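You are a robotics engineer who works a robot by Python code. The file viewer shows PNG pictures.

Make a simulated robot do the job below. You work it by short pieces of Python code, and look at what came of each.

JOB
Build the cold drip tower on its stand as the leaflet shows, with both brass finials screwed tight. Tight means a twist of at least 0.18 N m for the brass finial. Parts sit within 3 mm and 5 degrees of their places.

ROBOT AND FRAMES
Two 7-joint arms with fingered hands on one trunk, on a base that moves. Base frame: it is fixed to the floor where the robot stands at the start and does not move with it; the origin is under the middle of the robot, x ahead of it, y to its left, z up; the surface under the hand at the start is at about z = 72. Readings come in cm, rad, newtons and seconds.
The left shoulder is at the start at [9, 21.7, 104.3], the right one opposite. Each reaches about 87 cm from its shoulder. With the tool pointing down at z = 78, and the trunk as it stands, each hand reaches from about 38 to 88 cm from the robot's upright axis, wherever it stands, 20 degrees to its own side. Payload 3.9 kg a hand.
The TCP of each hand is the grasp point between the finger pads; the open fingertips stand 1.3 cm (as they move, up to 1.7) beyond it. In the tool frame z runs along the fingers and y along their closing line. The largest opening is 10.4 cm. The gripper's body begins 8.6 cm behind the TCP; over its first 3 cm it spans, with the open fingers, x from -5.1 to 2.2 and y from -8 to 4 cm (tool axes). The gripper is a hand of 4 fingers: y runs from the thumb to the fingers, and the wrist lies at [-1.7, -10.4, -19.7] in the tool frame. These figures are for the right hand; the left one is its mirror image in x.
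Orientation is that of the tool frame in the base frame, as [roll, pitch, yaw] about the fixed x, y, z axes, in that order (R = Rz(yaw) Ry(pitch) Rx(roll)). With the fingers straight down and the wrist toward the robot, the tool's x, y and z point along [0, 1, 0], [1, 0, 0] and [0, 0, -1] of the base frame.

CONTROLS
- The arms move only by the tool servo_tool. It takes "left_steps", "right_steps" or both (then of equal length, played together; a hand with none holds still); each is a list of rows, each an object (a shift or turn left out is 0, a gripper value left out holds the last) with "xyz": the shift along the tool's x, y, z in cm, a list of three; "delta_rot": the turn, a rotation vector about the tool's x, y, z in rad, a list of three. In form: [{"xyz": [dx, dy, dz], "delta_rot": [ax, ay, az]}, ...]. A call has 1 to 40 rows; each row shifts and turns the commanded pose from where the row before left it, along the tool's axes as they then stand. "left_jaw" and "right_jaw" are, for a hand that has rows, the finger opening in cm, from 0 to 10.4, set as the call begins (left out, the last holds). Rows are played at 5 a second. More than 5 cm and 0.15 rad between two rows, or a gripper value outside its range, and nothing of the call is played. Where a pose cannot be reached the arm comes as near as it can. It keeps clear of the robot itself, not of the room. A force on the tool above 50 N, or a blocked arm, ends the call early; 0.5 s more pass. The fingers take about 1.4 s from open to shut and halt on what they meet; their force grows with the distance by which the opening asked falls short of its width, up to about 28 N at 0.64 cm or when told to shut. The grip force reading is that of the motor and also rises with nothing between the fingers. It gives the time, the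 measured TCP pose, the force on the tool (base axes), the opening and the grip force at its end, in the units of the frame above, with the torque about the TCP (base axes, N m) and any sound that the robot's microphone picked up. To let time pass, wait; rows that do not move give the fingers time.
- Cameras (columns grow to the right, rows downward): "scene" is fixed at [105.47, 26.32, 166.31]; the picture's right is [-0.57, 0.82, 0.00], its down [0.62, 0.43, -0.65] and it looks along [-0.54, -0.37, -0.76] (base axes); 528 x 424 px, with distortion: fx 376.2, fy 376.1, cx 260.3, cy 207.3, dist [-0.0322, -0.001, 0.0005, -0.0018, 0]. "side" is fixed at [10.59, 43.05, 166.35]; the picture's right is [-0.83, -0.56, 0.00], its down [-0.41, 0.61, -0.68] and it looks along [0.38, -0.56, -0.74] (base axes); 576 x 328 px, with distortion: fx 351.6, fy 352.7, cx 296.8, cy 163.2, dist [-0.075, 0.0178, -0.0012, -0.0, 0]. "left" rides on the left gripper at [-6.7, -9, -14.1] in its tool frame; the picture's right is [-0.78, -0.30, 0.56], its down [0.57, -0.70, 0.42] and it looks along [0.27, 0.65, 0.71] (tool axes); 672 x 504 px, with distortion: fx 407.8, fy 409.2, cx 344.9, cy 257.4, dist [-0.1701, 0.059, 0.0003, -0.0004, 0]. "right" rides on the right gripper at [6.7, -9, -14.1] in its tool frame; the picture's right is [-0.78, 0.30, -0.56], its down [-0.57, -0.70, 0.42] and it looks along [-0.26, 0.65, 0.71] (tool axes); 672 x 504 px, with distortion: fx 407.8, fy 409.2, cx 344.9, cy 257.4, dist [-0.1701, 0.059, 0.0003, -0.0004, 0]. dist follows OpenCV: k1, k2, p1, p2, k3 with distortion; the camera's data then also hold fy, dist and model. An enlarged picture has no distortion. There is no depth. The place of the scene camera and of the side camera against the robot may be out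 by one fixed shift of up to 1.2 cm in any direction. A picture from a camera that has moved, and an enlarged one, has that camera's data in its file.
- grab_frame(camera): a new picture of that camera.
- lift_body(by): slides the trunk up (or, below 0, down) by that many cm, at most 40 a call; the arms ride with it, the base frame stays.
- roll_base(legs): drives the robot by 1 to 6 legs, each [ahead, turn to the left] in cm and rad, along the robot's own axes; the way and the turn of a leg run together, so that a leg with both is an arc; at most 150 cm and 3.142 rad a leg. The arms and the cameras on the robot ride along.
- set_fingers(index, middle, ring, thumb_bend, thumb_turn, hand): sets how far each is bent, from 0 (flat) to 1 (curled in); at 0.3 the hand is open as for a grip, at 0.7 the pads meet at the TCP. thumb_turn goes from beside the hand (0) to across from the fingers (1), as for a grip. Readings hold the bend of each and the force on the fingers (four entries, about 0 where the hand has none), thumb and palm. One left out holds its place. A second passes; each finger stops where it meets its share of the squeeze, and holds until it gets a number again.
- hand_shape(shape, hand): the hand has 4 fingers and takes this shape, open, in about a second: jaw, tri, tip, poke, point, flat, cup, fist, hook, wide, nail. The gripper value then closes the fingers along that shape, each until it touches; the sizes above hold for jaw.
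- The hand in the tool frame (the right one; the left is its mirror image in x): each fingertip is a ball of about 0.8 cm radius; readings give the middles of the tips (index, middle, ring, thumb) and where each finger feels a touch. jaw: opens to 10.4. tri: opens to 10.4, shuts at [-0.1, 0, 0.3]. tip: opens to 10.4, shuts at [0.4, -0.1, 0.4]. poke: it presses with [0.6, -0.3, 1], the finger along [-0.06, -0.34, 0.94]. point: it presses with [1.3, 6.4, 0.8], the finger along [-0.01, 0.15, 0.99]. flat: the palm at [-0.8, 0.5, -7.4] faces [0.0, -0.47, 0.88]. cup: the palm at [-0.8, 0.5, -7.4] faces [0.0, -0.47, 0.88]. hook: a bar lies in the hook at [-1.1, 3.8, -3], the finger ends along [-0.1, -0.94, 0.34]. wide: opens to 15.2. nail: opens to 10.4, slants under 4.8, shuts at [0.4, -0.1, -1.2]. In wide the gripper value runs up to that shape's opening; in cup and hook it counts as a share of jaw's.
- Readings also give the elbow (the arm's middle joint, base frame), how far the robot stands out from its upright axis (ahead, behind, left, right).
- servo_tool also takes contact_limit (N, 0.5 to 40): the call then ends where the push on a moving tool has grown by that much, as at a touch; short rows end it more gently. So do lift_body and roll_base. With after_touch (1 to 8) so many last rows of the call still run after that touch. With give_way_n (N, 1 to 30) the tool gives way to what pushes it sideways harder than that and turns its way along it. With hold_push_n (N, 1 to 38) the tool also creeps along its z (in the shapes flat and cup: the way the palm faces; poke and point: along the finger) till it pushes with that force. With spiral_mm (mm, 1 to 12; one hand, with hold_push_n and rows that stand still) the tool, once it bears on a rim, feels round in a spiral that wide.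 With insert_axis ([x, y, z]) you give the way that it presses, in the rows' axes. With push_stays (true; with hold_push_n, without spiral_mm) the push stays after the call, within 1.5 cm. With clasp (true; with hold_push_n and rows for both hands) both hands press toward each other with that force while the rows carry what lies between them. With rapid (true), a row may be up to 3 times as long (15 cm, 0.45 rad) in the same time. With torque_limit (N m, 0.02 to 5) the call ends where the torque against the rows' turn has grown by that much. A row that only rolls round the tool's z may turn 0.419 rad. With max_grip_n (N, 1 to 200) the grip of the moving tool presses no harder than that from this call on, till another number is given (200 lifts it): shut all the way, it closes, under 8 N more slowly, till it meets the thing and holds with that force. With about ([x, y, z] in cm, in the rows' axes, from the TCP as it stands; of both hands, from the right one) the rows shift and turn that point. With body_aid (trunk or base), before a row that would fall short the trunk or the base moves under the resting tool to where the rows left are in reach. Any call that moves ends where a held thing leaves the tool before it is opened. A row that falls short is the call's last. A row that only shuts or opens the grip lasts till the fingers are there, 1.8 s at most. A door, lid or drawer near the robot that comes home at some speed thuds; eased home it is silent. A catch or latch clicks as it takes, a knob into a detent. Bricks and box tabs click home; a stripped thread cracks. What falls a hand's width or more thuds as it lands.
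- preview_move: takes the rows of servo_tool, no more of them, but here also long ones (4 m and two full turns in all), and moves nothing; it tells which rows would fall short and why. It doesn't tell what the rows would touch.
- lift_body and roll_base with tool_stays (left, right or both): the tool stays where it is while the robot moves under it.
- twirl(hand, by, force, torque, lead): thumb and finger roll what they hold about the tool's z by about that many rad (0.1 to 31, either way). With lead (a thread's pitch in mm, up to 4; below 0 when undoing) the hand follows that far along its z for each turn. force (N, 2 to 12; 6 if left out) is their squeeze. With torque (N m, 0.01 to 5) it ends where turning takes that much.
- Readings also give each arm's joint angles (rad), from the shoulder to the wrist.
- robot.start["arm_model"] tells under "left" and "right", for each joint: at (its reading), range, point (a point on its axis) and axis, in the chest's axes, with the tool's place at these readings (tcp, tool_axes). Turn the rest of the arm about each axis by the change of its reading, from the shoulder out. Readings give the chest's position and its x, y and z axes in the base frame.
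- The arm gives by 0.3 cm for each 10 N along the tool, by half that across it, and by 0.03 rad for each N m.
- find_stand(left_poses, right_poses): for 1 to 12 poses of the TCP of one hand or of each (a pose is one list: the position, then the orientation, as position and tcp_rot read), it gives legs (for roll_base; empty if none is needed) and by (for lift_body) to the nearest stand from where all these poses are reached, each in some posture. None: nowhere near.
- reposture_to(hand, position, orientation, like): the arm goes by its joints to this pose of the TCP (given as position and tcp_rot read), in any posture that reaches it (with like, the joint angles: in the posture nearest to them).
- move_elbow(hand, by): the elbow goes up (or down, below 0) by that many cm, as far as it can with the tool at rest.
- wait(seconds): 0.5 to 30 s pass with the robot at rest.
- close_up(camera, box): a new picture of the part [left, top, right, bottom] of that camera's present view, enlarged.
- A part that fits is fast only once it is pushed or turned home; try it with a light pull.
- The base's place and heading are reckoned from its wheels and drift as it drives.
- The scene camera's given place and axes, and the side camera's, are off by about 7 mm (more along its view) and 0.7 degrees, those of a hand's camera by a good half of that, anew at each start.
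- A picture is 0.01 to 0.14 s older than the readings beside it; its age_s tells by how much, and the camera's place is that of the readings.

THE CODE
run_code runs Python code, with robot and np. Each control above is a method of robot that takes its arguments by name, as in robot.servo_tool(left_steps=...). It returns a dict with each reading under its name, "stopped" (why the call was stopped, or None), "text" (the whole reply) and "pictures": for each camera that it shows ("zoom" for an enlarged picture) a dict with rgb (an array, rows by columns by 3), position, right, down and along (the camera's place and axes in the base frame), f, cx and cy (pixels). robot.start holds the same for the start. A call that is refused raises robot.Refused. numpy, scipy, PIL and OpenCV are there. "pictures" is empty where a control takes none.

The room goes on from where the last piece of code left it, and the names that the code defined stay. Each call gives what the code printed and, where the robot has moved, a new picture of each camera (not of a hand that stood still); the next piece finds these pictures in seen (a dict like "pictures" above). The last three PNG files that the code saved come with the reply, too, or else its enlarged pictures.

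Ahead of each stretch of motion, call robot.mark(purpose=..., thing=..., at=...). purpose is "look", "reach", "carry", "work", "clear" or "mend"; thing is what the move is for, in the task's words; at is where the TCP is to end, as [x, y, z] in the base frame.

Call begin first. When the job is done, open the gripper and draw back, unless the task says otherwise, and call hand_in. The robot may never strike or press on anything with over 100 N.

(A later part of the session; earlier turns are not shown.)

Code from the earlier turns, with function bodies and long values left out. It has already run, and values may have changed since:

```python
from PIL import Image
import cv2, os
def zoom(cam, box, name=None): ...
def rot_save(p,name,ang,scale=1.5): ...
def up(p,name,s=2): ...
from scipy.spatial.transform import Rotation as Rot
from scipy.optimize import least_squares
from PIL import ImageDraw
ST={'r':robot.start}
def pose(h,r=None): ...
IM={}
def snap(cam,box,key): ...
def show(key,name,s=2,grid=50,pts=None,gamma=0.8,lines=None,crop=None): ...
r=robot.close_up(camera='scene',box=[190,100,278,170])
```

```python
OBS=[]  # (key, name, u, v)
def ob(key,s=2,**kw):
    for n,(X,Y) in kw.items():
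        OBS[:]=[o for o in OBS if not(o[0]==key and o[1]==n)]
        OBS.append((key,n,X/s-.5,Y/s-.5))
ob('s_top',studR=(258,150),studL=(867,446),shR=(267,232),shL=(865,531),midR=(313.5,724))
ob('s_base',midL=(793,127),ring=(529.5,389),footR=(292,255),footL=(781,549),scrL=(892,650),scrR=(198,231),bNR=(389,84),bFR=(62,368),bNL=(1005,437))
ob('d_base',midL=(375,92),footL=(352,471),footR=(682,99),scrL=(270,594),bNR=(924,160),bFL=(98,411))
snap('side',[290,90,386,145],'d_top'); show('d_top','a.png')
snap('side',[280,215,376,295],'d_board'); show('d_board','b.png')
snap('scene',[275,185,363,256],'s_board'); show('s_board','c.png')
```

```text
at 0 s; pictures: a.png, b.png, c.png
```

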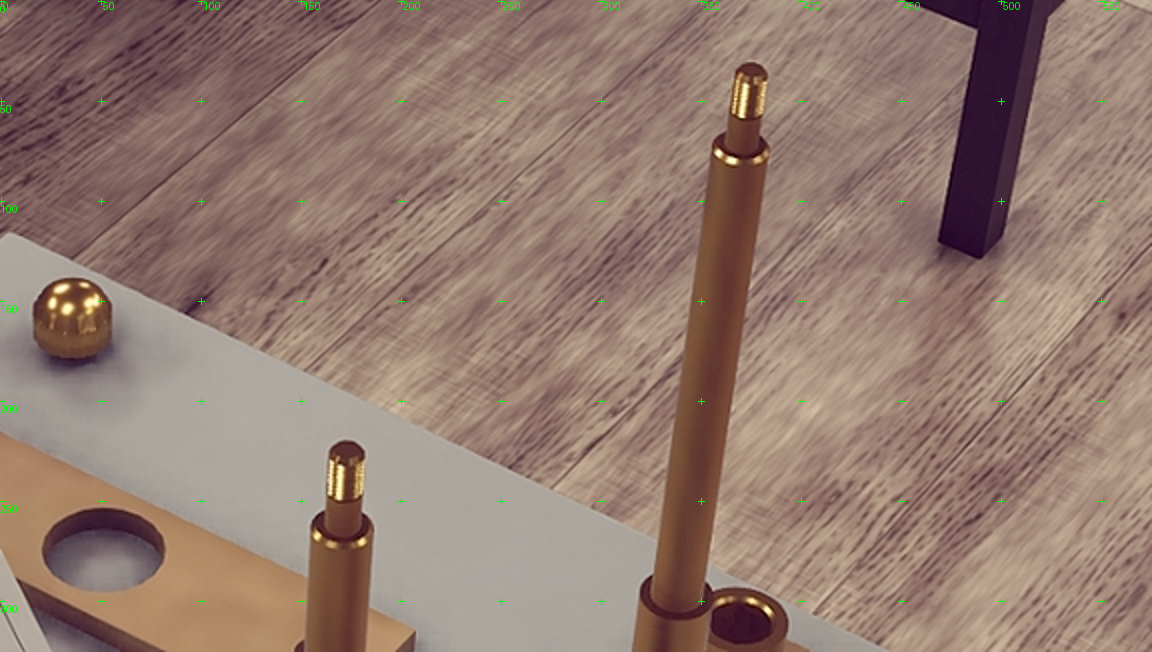

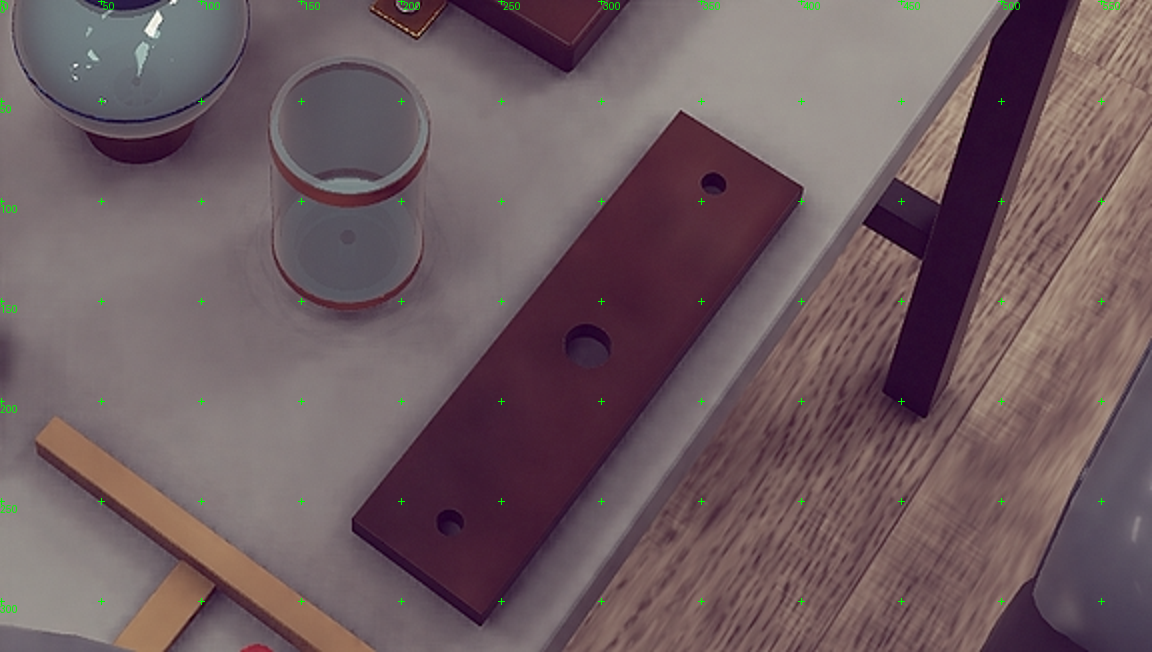

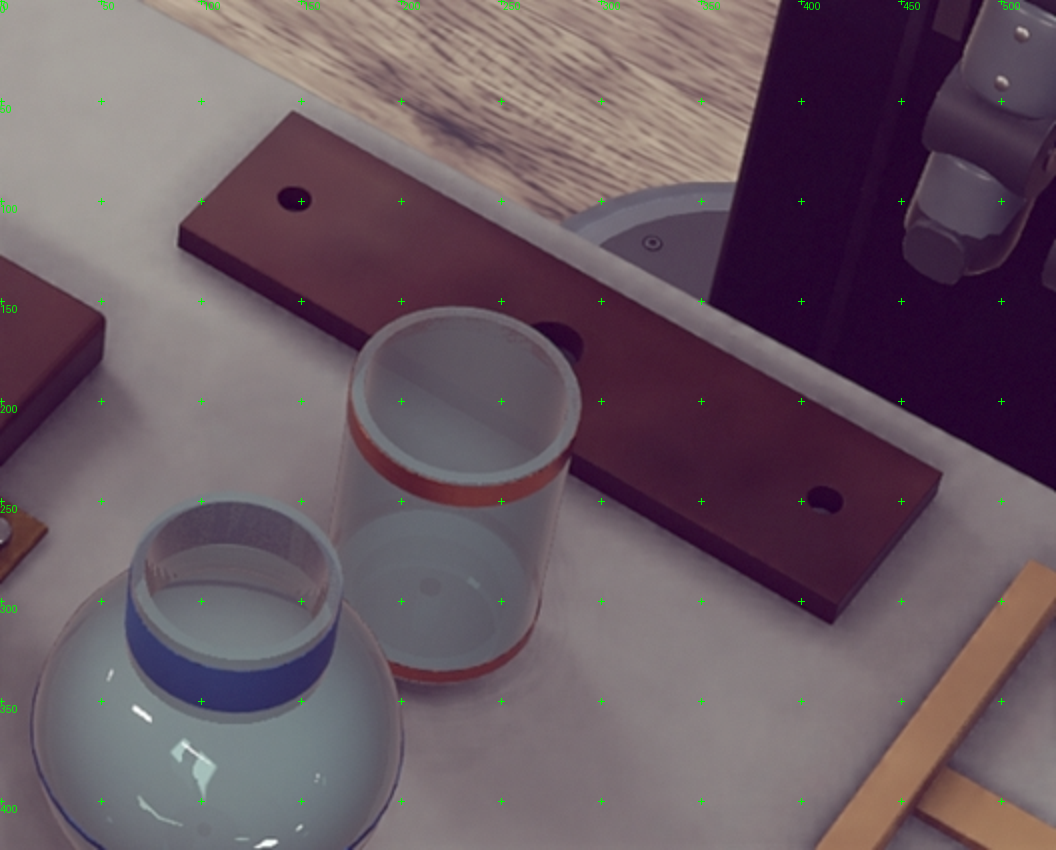

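```python
snap('scene',[100,195,188,266],'s_shelf'); show('s_shelf','a.png')
snap('right',[210,325,350,470],'r0_shelf'); show('r0_shelf','b.png')
snap('side',[280,105,376,160],'d_shelf'); show('d_shelf','c.png')
```

```text
at 0 s; pictures: a.png, b.png, c.png
```

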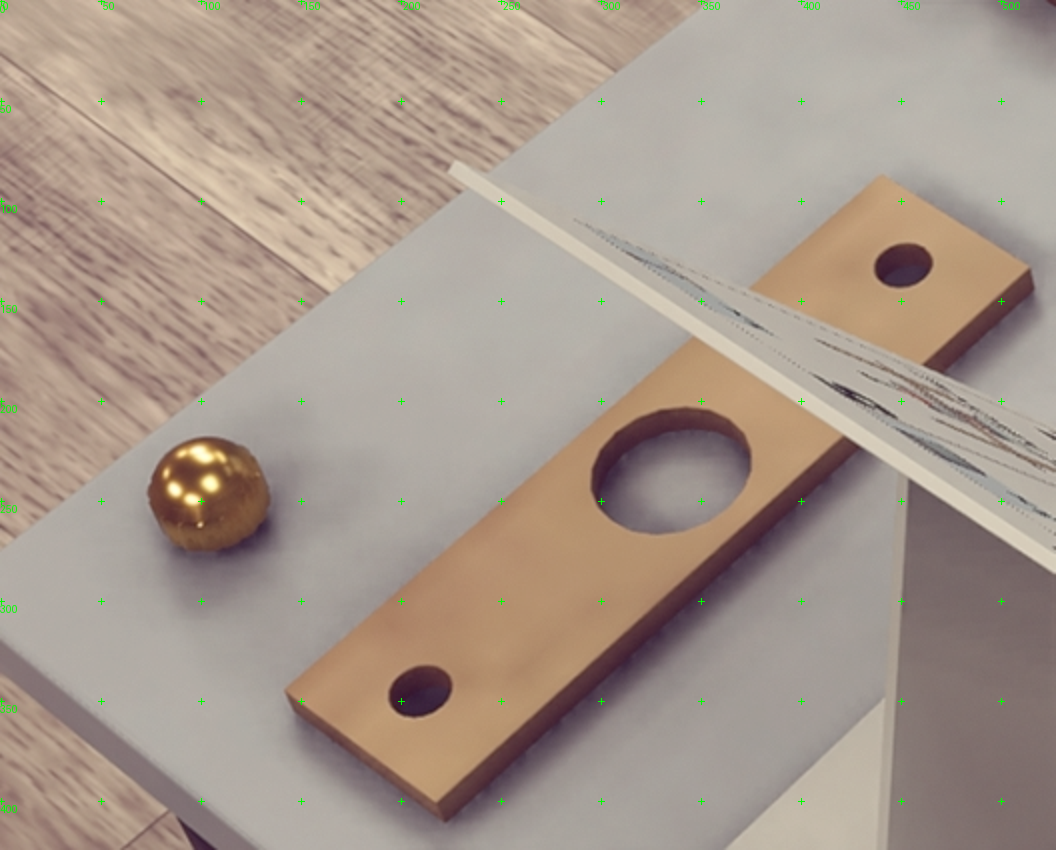

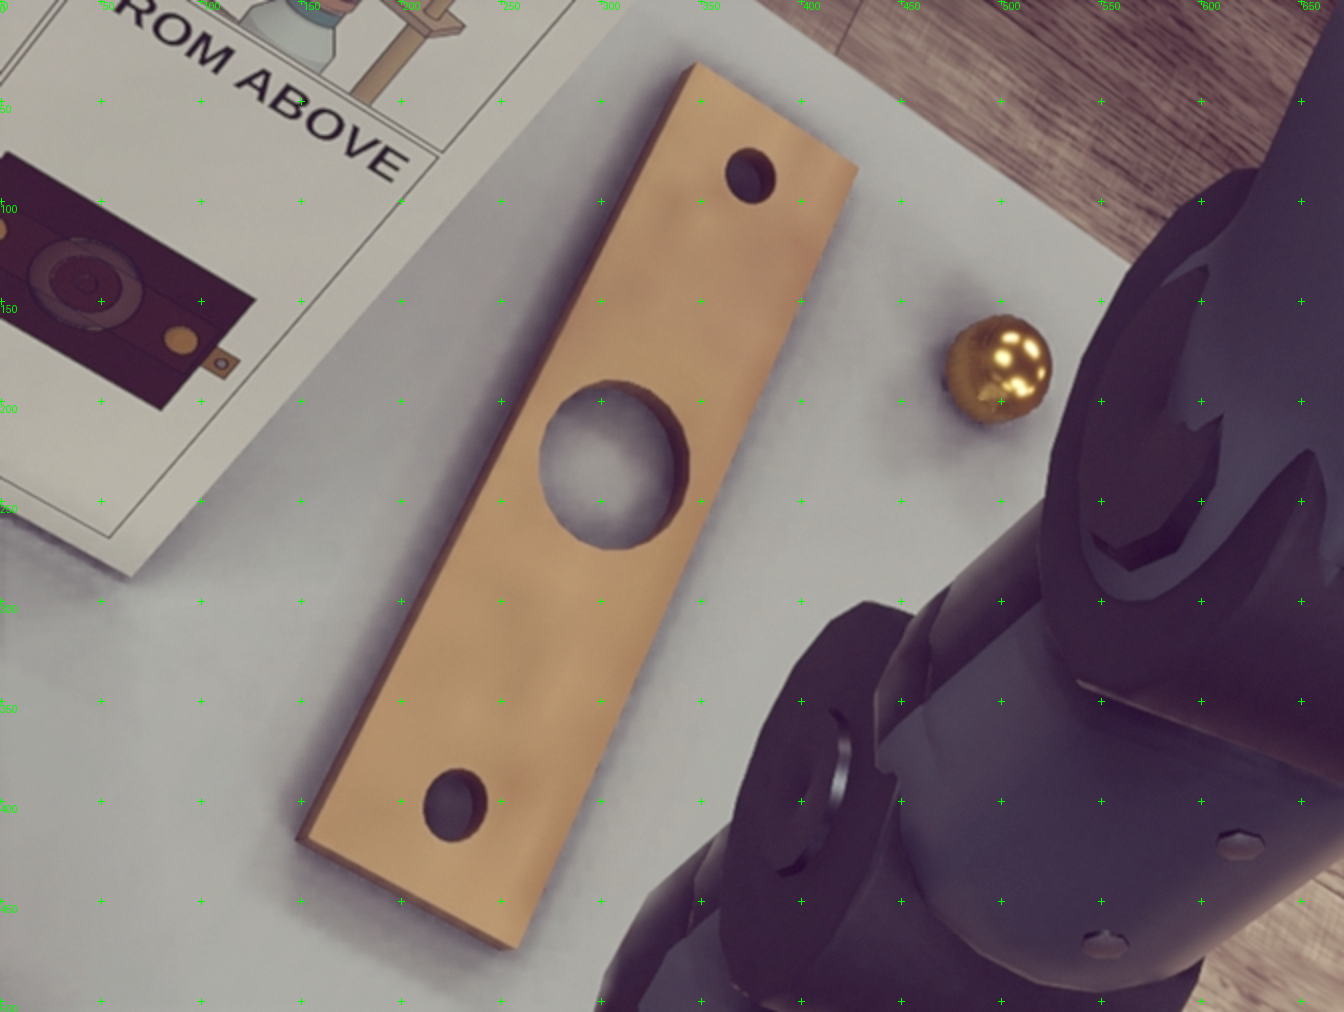

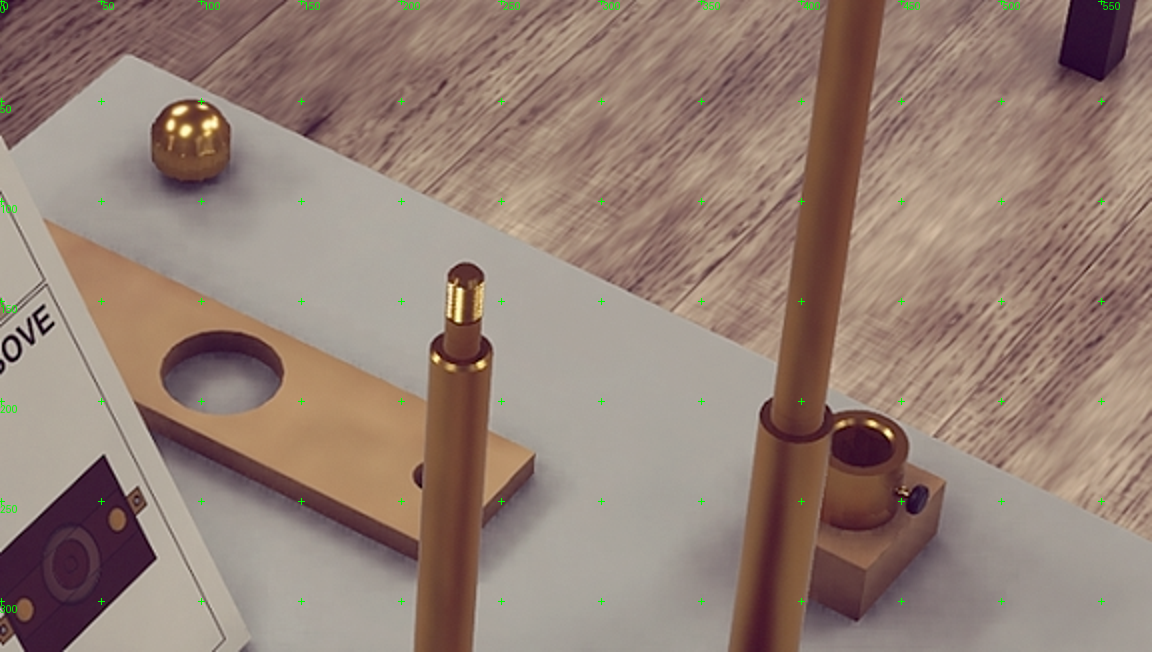

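```python
snap('scene',[290,265,400,353],'s_car'); show('s_car','a.png')
snap('left',[440,355,640,504],'l0_car'); show('l0_car','b.png')
snap('right',[0,385,200,504],'r0_base'); show('r0_base','c.png')
```

```text
at 0 s; pictures: a.png, b.png, c.png
```

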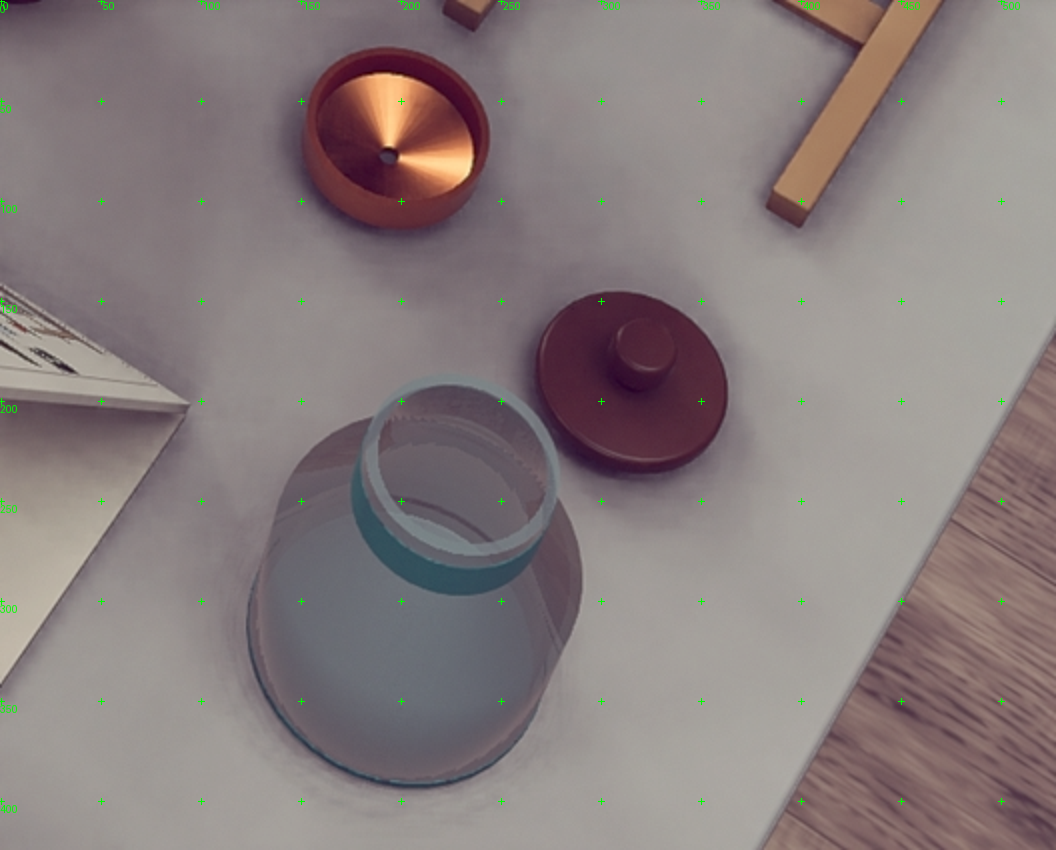

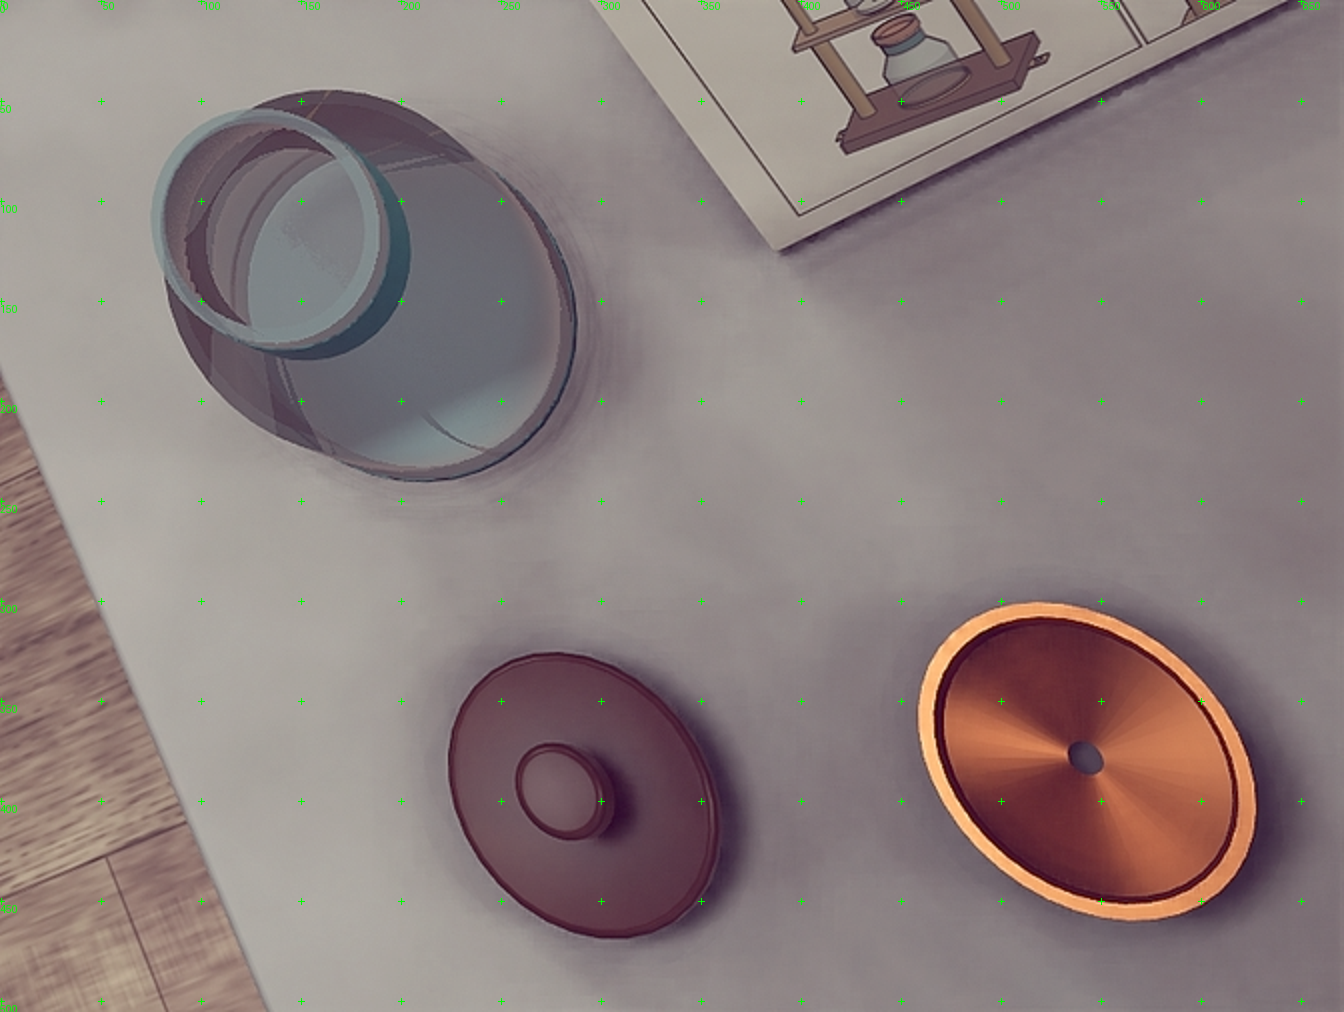

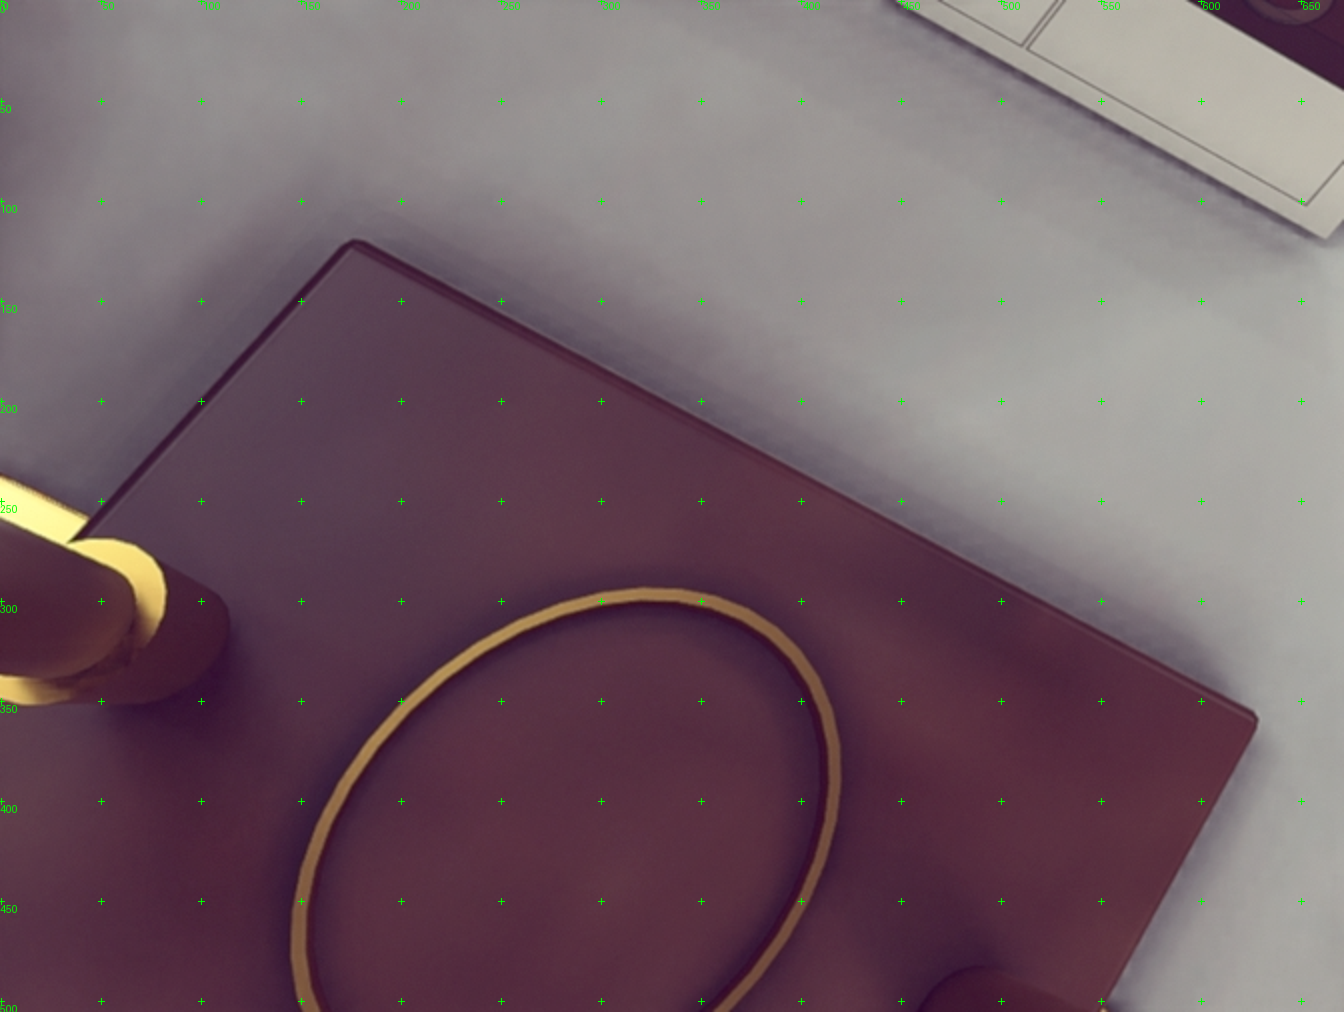

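```python
ob('d_top',studR=(751.5,73),studL=(347,452),shR=(741,149),shL=(342,528),midR=(676,596),shC=(104,549.5),finR=(72.5,318),shNR=(416,633))
ob('d_board',tbR=(713.5,184),tbC=(587.5,345.5),tbL=(450,522),tbFR=(681,111),tbNR=(803,188),tbFL=(352,518),chTop=(350,126),chHole=(348,237),bNL=(569,45),hA=(55,417),hB=(36,440))
ob('s_board',tbR=(294,199),tbL=(825,499),tbFR=(179,227),tbNR=(293,111),tbNL=(943,473),chTop=(466,395),chHole=(429,586),glTop=(237,582),bNL=(106,318))
ob('s_shelf',shC=(671.5,471),shN=(903.5,265),shF=(420.5,691),shNR=(882,175),shNL=(1031,267),shFR=(285,691),shFL=(442,801),finR=(209,493.5))
ob('r0_shelf',shC=(614.5,465),shN=(455.5,805),shF=(750.5,175.5),shNR=(517,949),shNL=(308,836),shFR=(859,168),shFL=(697,62),finR=(999,369),lfBR=(130,576))
ob('d_shelf',lfBR=(250,638),vaTop=(864,443))
ob('s_car',caTop=(461,465),fuTop=(397,124),fuHole=(389,156),lidTop=(645,345),lfBL=(190,406))
ob('l0_car',caTop=(270,228),fuTop=(1087,761),fuHole=(1086,758),lidTop=(559,792),lfBL=(779,249))
ob('r0_base',bFL=(354,239),bFR=(1259,717))
CAL={c:np.zeros(6) for c in ['scene','side','left','right']}   # shift (cm), rot (rad), in camera axes
def cam(p,cal=None):
    cal=cal or CAL
    A=np.array([p['right'],p['down'],p['along']]).T
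    U,_,Vt=np.linalg.svd(A); A=U@Vt
    c=cal[p['cam']]
    return np.array(p['position'])+A@c[:3], A@Rot.from_rotvec(c[3:]).as_matrix()
def proj(key,X,cal=None):
    p=IM[key] if isinstance(key,str) else key
    C,A=cam(p,cal); q=(np.atleast_2d(X)-C)@A
    return np.c_[p['f']*q[:,0]/q[:,2]+p['cx'],p['f']*q[:,1]/q[:,2]+p['cy']]
def ray(key,u,v,cal=None):
    p=IM[key]; C,A=cam(p,cal); d=A@np.array([(u-p['cx'])/p['f'],(v-p['cy'])/p['f'],1]); return C,d/np.linalg.norm(d)
def onz(key,X,Y,z,s=2):
    C,d=ray(key,X/s-.5,Y/s-.5); return C+d*(z-C[2])/d[2]
def tri(n):
    M=np.zeros((3,3));b=np.zeros(3)
    for k,nn,u,v in OBS:
        if nn==n:
            C,d=ray(k,u,v); Pm=np.eye(3)-np.outer(d,d); M+=Pm;b+=Pm@C
    return np.linalg.solve(M,b)
PT={}
EXTRA=[]
def BA(verbose=True):
    names=sorted({o[1] for o in OBS}); 
    names=[n for n in names if len({tuple(IM[o[0]]['position']) for o in OBS if o[1]==n})>1]
    cams=list(CAL); x0=np.r_[np.concatenate([CAL[c] for c in cams]),np.concatenate([tri(n) for n in names])]
    obs=[o for o in OBS if o[1] in names]
    def un(x): return {c:x[6*i:6*i+6] for i,c in enumerate(cams)},{n:x[24+3*i:27+3*i] for i,n in enumerate(names)}
    def res(x):
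        cal,P=un(x); r=[]; cc={k:cam(IM[k],cal) for k in {o[0] for o in obs}}
        for k,n,u,v in obs:
            p=IM[k];C,A=cc[k];q=(P[n]-C)@A
            sg=np.hypot(0.8,0.02*p['f']/q[2])
            r+=[(p['f']*q[0]/q[2]+p['cx']-u)/sg,(p['f']*q[1]/q[2]+p['cy']-v)/sg]
        for c in cams:
            s=(0.8,0.009) if c in('scene','side') else (0.25,0.005)
            r+=list(cal[c][:3]/s[0])+list(cal[c][3:]/s[1])
        for f in EXTRA: r+=list(f(P))
        return np.array(r)
    S=least_squares(res,x0,loss='soft_l1',f_scale=2.,x_scale='jac')
    cal,P=un(S.x); CAL.update(cal); PT.update(P)
    r=res(S.x)[:2*len(obs)].reshape(-1,2)
    print('rms',np.sqrt((r**2).mean()),[(o[0],o[1],np.round(e,1).tolist()) for o,e in zip(obs,r) if np.hypot(*e)>2.5])
    for c in cams: print(c,CAL[c][:3],np.degrees(CAL[c][3:]))
    if verbose:
        for n in names: print(n,P[n])
def same_z(ns,sg=0.03): return lambda P:[(P[n][2]-P[ns[0]][2])/sg for n in ns[1:] if n in P]
def same_xy(ns,sg=0.03): return lambda P:np.concatenate([(P[n][:2]-P[ns[0]][:2])/sg for n in ns[1:] if n in P])
EXTRA[:]=[same_z(['shC','shN','shF','shNR','shNL','shFR','shFL']),same_z(['tbR','tbL','tbFR','tbNR']),same_z(['studL','studR']),same_z(['shL','shR']),same_z(['midL','midR']),same_z(['footL','footR']),same_xy(['studL','shL','midL','footL']),same_xy(['studR','shR','midR','footR'])]
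BA()
```

```text
rms 0.3759850321922798 []
scene [-1.42   0.043  0.093] [ 0.297  0.108 -0.604]
side [-0.072 -0.453 -0.076] [ 0.207 -0.296 -0.275]
left [0.024 0.027 0.127] [-0.097 -0.164 -0.141]
right [-0.049  0.012 -0.179] [-0.236  0.048  0.095]
bFL [ 51.317 -13.453  74.081]
bFR [ 50.438 -35.024  74.176]
bNL [ 37.71  -12.826  74.248]
bNR [ 36.69  -34.493  74.145]
caTop [64.063 18.539 84.374]
chHole [40.204 -1.324 73.821]
chTop [40.158 -1.291 81.555]
finR [ 74.979 -49.224  73.469]
footL [ 44.349 -15.541  74.284]
footR [ 43.631 -32.46   74.285]
fuHole [51.223 11.513 73.882]
fuTop [51.133 11.465 75.534]
lfBL [61.497 10.667 73.934]
lfBR [ 60.197 -31.144  72.903]
lidTop [53.996 20.442 76.617]
midL [ 44.337 -15.53   90.108]
midR [ 43.635 -32.456  90.124]
scrL [ 44.51  -11.838  72.817]
shC [ 67.53  -40.281  73.268]
shF [ 75.996 -40.404  73.272]
shFL [ 77.93  -37.619  73.276]
shFR [ 77.915 -43.172  73.265]
shL [ 44.346 -15.541 105.025]
shN [ 59.085 -40.168  73.272]
shNL [ 57.169 -37.353  73.273]
shNR [ 57.07  -42.88   73.257]
shR [ 43.626 -32.449 105.025]
studL [ 44.343 -15.54  107.255]
studR [ 43.633 -32.454 107.248]
tbFR [ 32.934 -13.414  73.173]
tbL [31.236  5.558 73.188]
tbNR [ 27.4   -13.089  73.183]
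tbR [ 30.262 -11.327  73.182]
at 0 s; pictures: none, as the robot has not moved
```

```python
OBS[:]=[o for o in OBS if not(o[0]=='s_car' and o[1]=='lfBL')]
from scipy.ndimage import map_coordinates, gaussian_filter
def circ(c,r,n=72,R=None):
    t=np.linspace(0,2*np.pi,n,endpoint=False); q=np.c_[r*np.cos(t),r*np.sin(t),0*t]
    return np.array(c)+(q if R is None else q@R.T)
def fitc(key,pts,z,s=2):
    Q=np.array([onz(key,X,Y,z,s)[:2] for X,Y in pts])
    S=least_squares(lambda x:np.linalg.norm(Q-x[:2],axis=1)-x[2],np.r_[Q.mean(0),1.])
    return np.r_[S.x[:2],z],round(2*S.x[2],3),np.abs(S.fun).max().round(3)
BA(False)
print('shelf C',fitc('r0_shelf',[(539,460),(690,465),(612,380),(615,550)],73.27))
print('shelf N',fitc('r0_shelf',[(423,808),(488,802),(458,768),(452,842)],73.27))
print('shelf N',fitc('s_shelf',[(874,268),(933,262),(907,243),(900,288)],73.27))
print('tb R',fitc('s_board',[(276,198),(312,200),(293,186),(295,212)],73.18), fitc('d_board',[(700,184),(727,184),(713,172),(714,196)],73.18))
print('tb C',fitc('d_board',[(564,345),(611,346),(587,323),(588,368)],73.18))
print('ring out',fitc('s_base',[(366,390),(694,388),(531,264),(528,514)],74.7),'in',fitc('s_base',[(377,390),(683,388),(531,273),(528,505)],74.7))
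print('car top',fitc('s_car',[(362,455),(559,478),(450,375),(472,556)],PT['caTop'][2]),fitc('l0_car',[(151,218),(389,238),(262,108),(280,349)],PT['caTop'][2]))
print('car in',fitc('l0_car',[(163,218),(378,238),(262,119),(280,339)],PT['caTop'][2]))
print('car bot',fitc('s_car',[(247,625),(415,787),(300,740),(520,733)],72.4),fitc('l0_car',[(577,320),(420,482),(530,425),(540,218)],72.4))
print('fun',fitc('l0_car',[(918,715),(1257,805),(1040,601),(1135,921)],PT['fuTop'][2]),fitc('s_car',[(305,115),(490,133),(388,47)],PT['fuTop'][2]))
print('lid',fitc('l0_car',[(448,765),(720,830),(555,652),(612,939)],74.2),fitc('s_car',[(536,367),(728,390),(620,291)],74.2))
print('lidknob',fitc('l0_car',[(515,782),(603,802),(553,743),(568,840)],PT['lidTop'][2]))
print('ch',fitc('s_board',[(350,390),(582,402),(460,306),(470,484)],PT['chTop'][2]),'in',fitc('s_board',[(364,390),(568,402),(460,318),(470,472)],PT['chTop'][2]))
for n in ['caTop','fuTop','fuHole','lidTop','chTop','chHole','finR']: print(n,PT[n])
snap('side',[245,190,325,245],'d_gl'); show('d_gl','a.png')
snap('scene',[160,160,220,205],'s_va'); show('s_va','b.png',s=1.5)
snap('scene',[265,215,325,275],'s_gl'); show('s_gl','c.png')
```

```text
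rms 0.36647166385390134 []
scene [-1.432  0.161  0.131] [ 0.298  0.089 -0.631]
side [-0.067 -0.397  0.012] [ 0.207 -0.32  -0.3  ]
left [-0.026  0.041  0.031] [-0.035 -0.056 -0.122]
right [-0.054  0.02  -0.083] [-0.218  0.019  0.076]
shelf C (array([ 67.573, -40.249,  73.27 ]), np.float64(4.047), np.float64(0.001))
shelf N (array([ 59.136, -40.138,  73.27 ]), np.float64(1.532), np.float64(0.004))
shelf N (array([ 59.23 , -40.102,  73.27 ]), np.float64(1.558), np.float64(0.001))
tb R (array([ 30.403, -11.314,  73.18 ]), np.float64(0.984), np.float64(0.008)) (array([ 30.296, -11.26 ,  73.18 ]), np.float64(1.029), np.float64(0.003))
tb C (array([30.786, -2.833, 73.18 ]), np.float64(1.74), np.float64(0.02))
ring out (array([ 44.1  , -23.955,  74.7  ]), np.float64(8.849), np.float64(0.02)) in (array([ 44.112, -23.947,  74.7  ]), np.float64(8.233), np.float64(0.007))
car top (array([64.058, 18.511, 84.173]), np.float64(4.749), np.float64(0.02)) (array([64.154, 18.55 , 84.173]), np.float64(4.882), np.float64(0.015))
car in (array([64.127, 18.539, 84.173]), np.float64(4.431), np.float64(0.002))
car bot (array([63.568, 18.437, 72.4  ]), np.float64(7.925), np.float64(0.015)) (array([64.725, 18.862, 72.4  ]), np.float64(8.358), np.float64(0.099))
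fun (array([51.168, 11.458, 75.211]), np.float64(5.339), np.float64(0.004)) (array([51.14 , 11.458, 75.211]), np.float64(5.354), np.float64(0.0))
lid (array([53.983, 20.452, 74.2  ]), np.float64(5.309), np.float64(0.007)) (array([53.827, 20.429, 74.2  ]), np.float64(5.307), np.float64(0.0))
lidknob (array([53.979, 20.442, 76.356]), np.float64(1.709), np.float64(0.016))
ch (array([40.157, -1.354, 81.416]), np.float64(5.635), np.float64(0.007)) in (array([40.167, -1.347, 81.416]), np.float64(4.914), np.float64(0.027))
caTop [64.08  18.523 84.173]
fuTop [51.068 11.418 75.211]
fuHole [51.158 11.464 73.553]
lidTop [53.963 20.434 76.356]
chTop [40.203 -1.31  81.416]
chHole [40.249 -1.342 73.68 ]
finR [ 75.067 -49.239  73.33 ]
at 0 s; pictures: a.png, b.png, c.png
```

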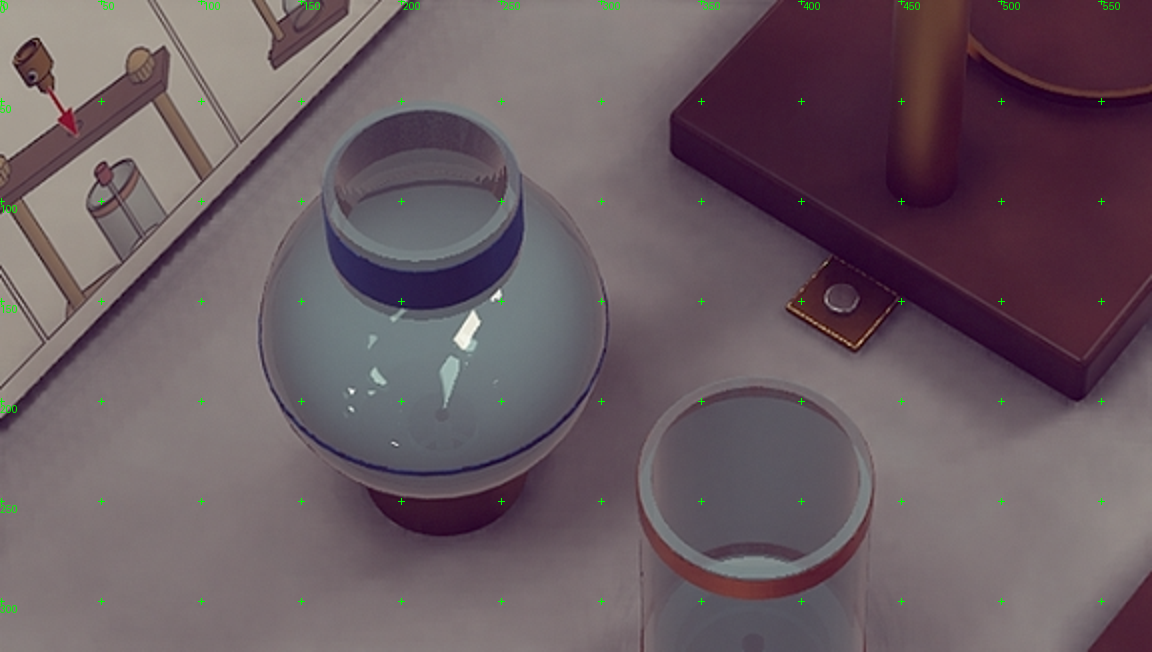

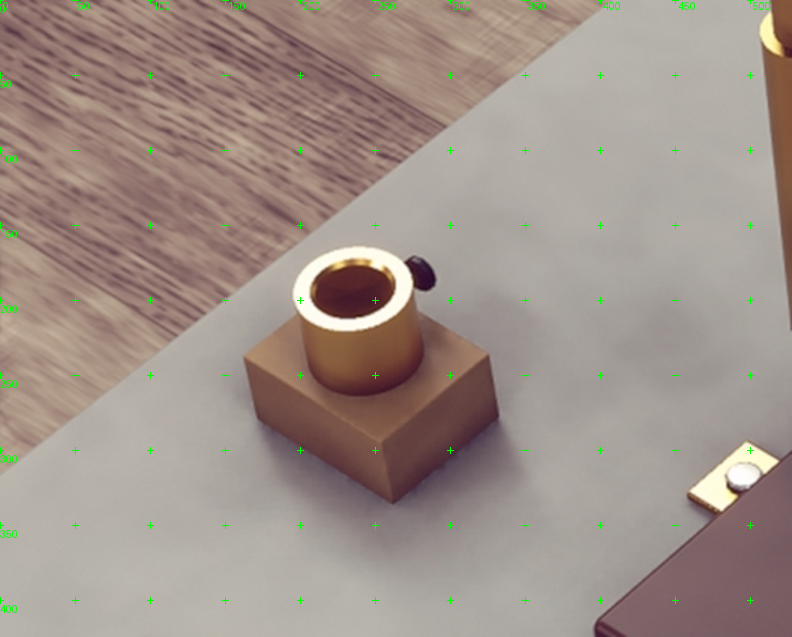

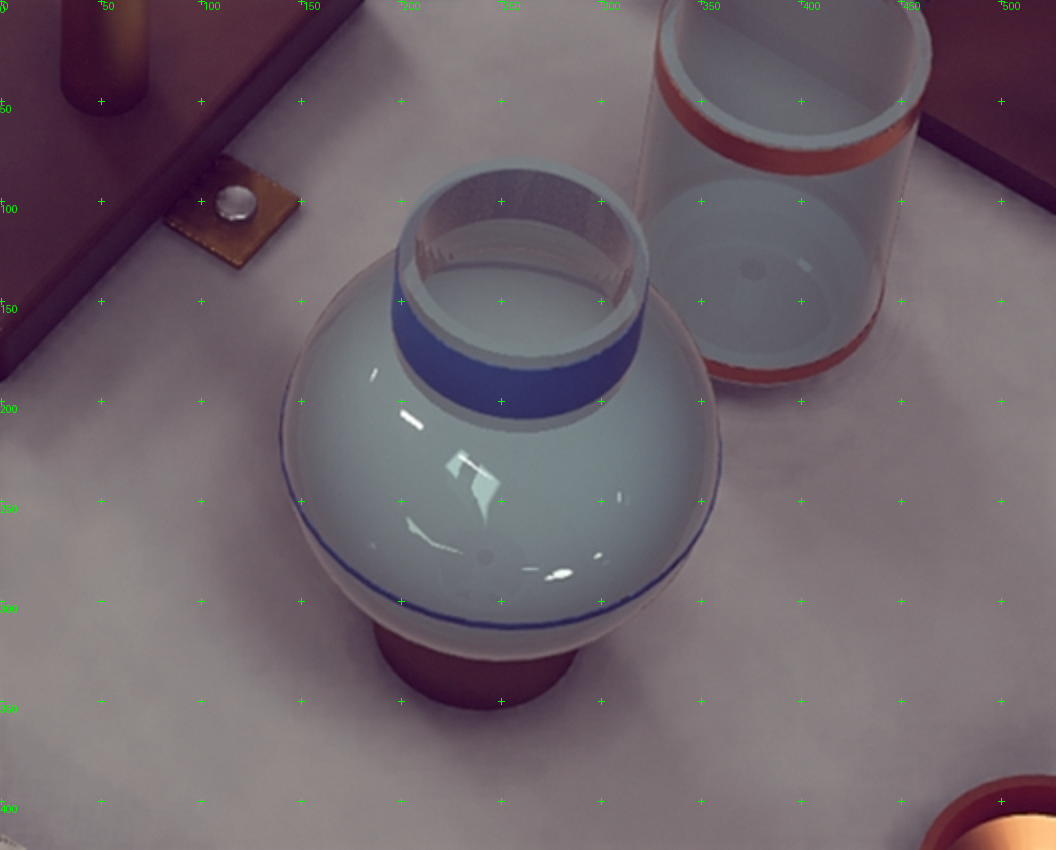

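```python
ob('d_gl',glTop=(423,182),glHole=(442,414))
ob('s_gl',glTop=(523,262),glHole=(485,557))
ob('s_va',s=1.5,vaTop=(353.5,288.5),vaKnob=(421,273),vbNL=(489,353),vbNLb=(499,415))
ob('d_shelf',vaKnob=(915,499),vbNL=(864,569),vbNLb=(858,620))
snap('scene',[345,210,405,270],'s_fil'); show('s_fil','a.png',s=1.5)
snap('side',[250,265,330,315],'d_fil'); show('d_fil','b.png',s=1.5)
snap('scene',[285,355,330,395],'s_fin'); snap('left',[435,310,490,352],'l0_fin'); snap('side',[140,215,195,250],'d_fin')
ims=[]
for k in ['s_fin','l0_fin','d_fin']:
    show(k,'t.png',s=1); ims.append(Image.open('t.png').copy())
W=Image.new('RGB',(1800,510)); 
for i,m in enumerate(ims): W.paste(m,([0,540,1220][i],0))
W.save('c.png'); os.remove('t.png')
BA(False)
for n in ['glTop','glHole','vaTop','vaKnob','vbNL','vbNLb']: print(n,PT[n])
print('gl',fitc('s_gl',[(397,258),(650,266),(520,157),(526,367)],PT['glTop'][2]),fitc('s_gl',[(414,258),(635,266),(520,168),(526,356)],PT['glTop'][2]))
print('va',fitc('s_va',[(293,292),(414,285),(358,246),(349,331)],PT['vaTop'][2],1.5),fitc('s_va',[(310,291),(396,286),(356,259),(350,319)],PT['vaTop'][2],1.5))
```

```text
rms 0.3735087228604993 []
scene [-1.439  0.138  0.134] [ 0.288  0.093 -0.628]
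side [-0.063 -0.407 -0.006] [ 0.202 -0.33  -0.308]
left [-0.025  0.039  0.031] [-0.034 -0.055 -0.12 ]
right [-0.057  0.019 -0.08 ] [-0.206  0.022  0.082]
glTop [50.48  -1.868 84.643]
glHole [50.465 -1.86  74.526]
vaTop [ 47.118 -45.567  76.89 ]
vaKnob [ 45.033 -45.316  75.878]
vbNL [ 45.348 -42.918  74.622]
vbNLb [ 45.312 -42.989  72.257]
gl (array([50.438, -1.88 , 84.643]), np.float64(4.929), np.float64(0.046)) (array([50.435, -1.86 , 84.643]), np.float64(4.36), np.float64(0.068))
va (array([ 47.119, -45.55 ,  76.89 ]), np.float64(3.043), np.float64(0.0)) (array([ 47.145, -45.545,  76.89 ]), np.float64(2.156), np.float64(0.003))
at 0 s; pictures: a.png, b.png, c.png
```

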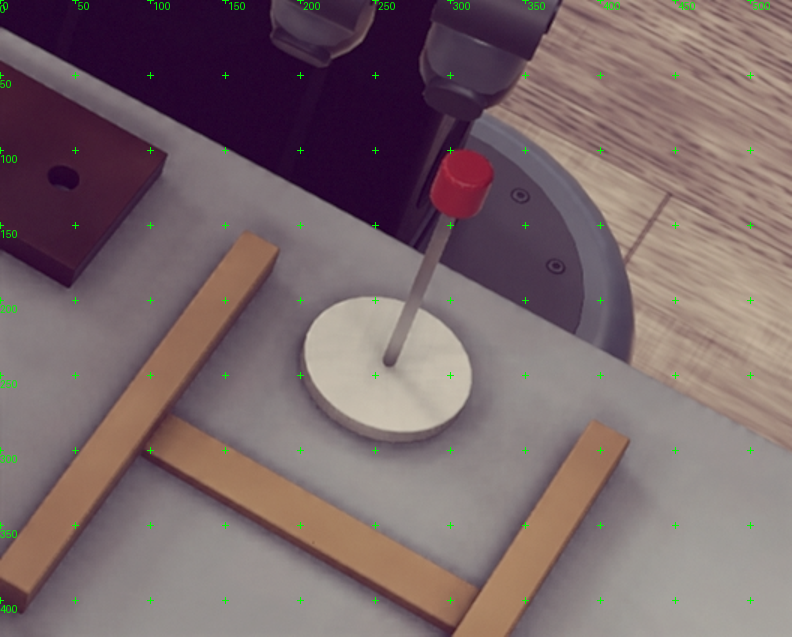

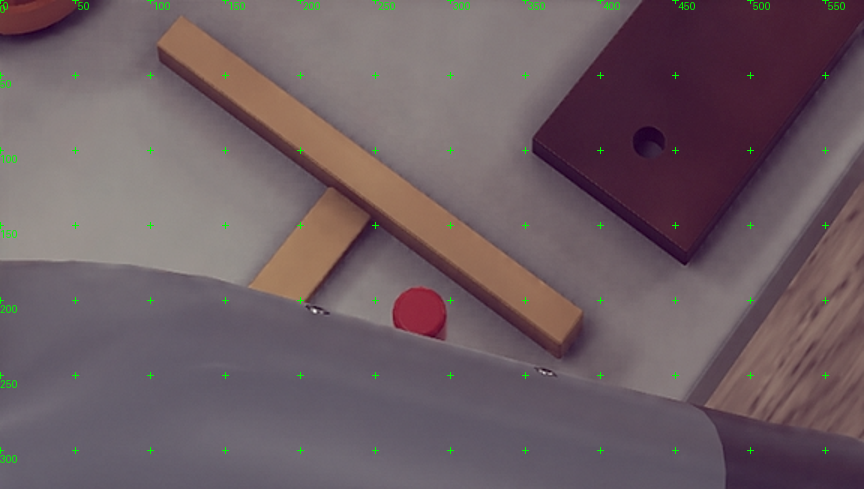

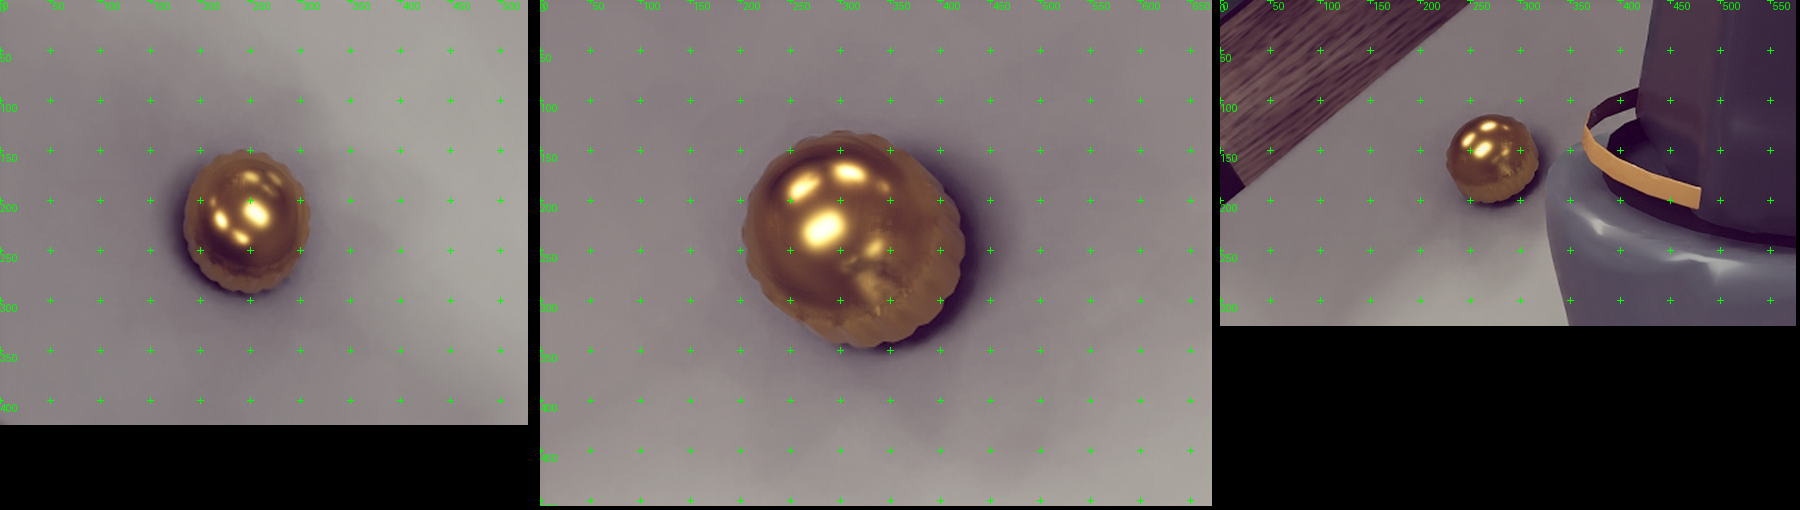

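```python
ob('s_fil',s=1.5,fiTop=(467,168),fiDisc=(388,364),hA=(0,0))
OBS[:]=[o for o in OBS if o[1] not in('hA','hB')]
ob('d_fil',s=1.5,fiTop=(419,312))
ob('s_fin',s=1,finL=(247,221)); ob('l0_fin',s=1,finL=(853.5-540,239)); ob('d_fin',s=1,finL=(1493-1220,159))
snap('left',[430,205,490,250],'l0_lf'); snap('right',[290,245,350,290],'r0_lf'); snap('right',[0,25,60,70],'r0_lf2'); snap('side',[240,75,300,110],'d_lf')
def sheet(keys,name,s=1,cols=3,**kw):
    ims=[]
    for k in keys:
        show(k,'/tmp/t.png',s=s,**kw); ims.append(Image.open('/tmp/t.png').copy())
    w=int(700*s);h=int(510*s)
    W=Image.new('RGB',(w*min(cols,len(ims)),h*((len(ims)-1)//cols+1)))
    for i,m in enumerate(ims): W.paste(m,(w*(i%cols),h*(i//cols)))
    W.save(name)
sheet(['l0_lf','r0_lf','r0_lf2','d_lf'],'a.png',cols=2)
BA(False)
for n in ['fiTop','finL','finR']: print(n,PT[n])
print(fitc('s_fil',[(304,355),(472,375),(375,296),(400,433)],72.8,1.5), fitc('d_fil',[(393,312),(446,312),(419,287)],PT['fiTop'][2],1.5))
print(fitc('s_fin',[(184,222),(310,218),(247,149)],73.6,1))
```

```text
rms 0.38435589042630525 []
scene [-1.489  0.173 -0.14 ] [ 0.289  0.108 -0.593]
side [-0.376 -0.565 -0.004] [ 0.198 -0.263 -0.236]
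left [0.108 0.137 0.017] [-0.277  0.063 -0.136]
right [-0.022 -0.079 -0.101] [-0.151  0.091  0.171]
fiTop [31.964 16.299 82.061]
finL [77.152 18.815 73.343]
finR [ 75.21  -49.185  73.494]
(array([31.831, 16.301, 72.8  ]), np.float64(4.793), np.float64(0.014)) (array([31.937, 16.329, 82.061]), np.float64(1.355), np.float64(0.0))
(array([77.119, 18.744, 73.6  ]), np.float64(2.872), np.float64(0.0))
at 0 s; pictures: t.png, a.png
```

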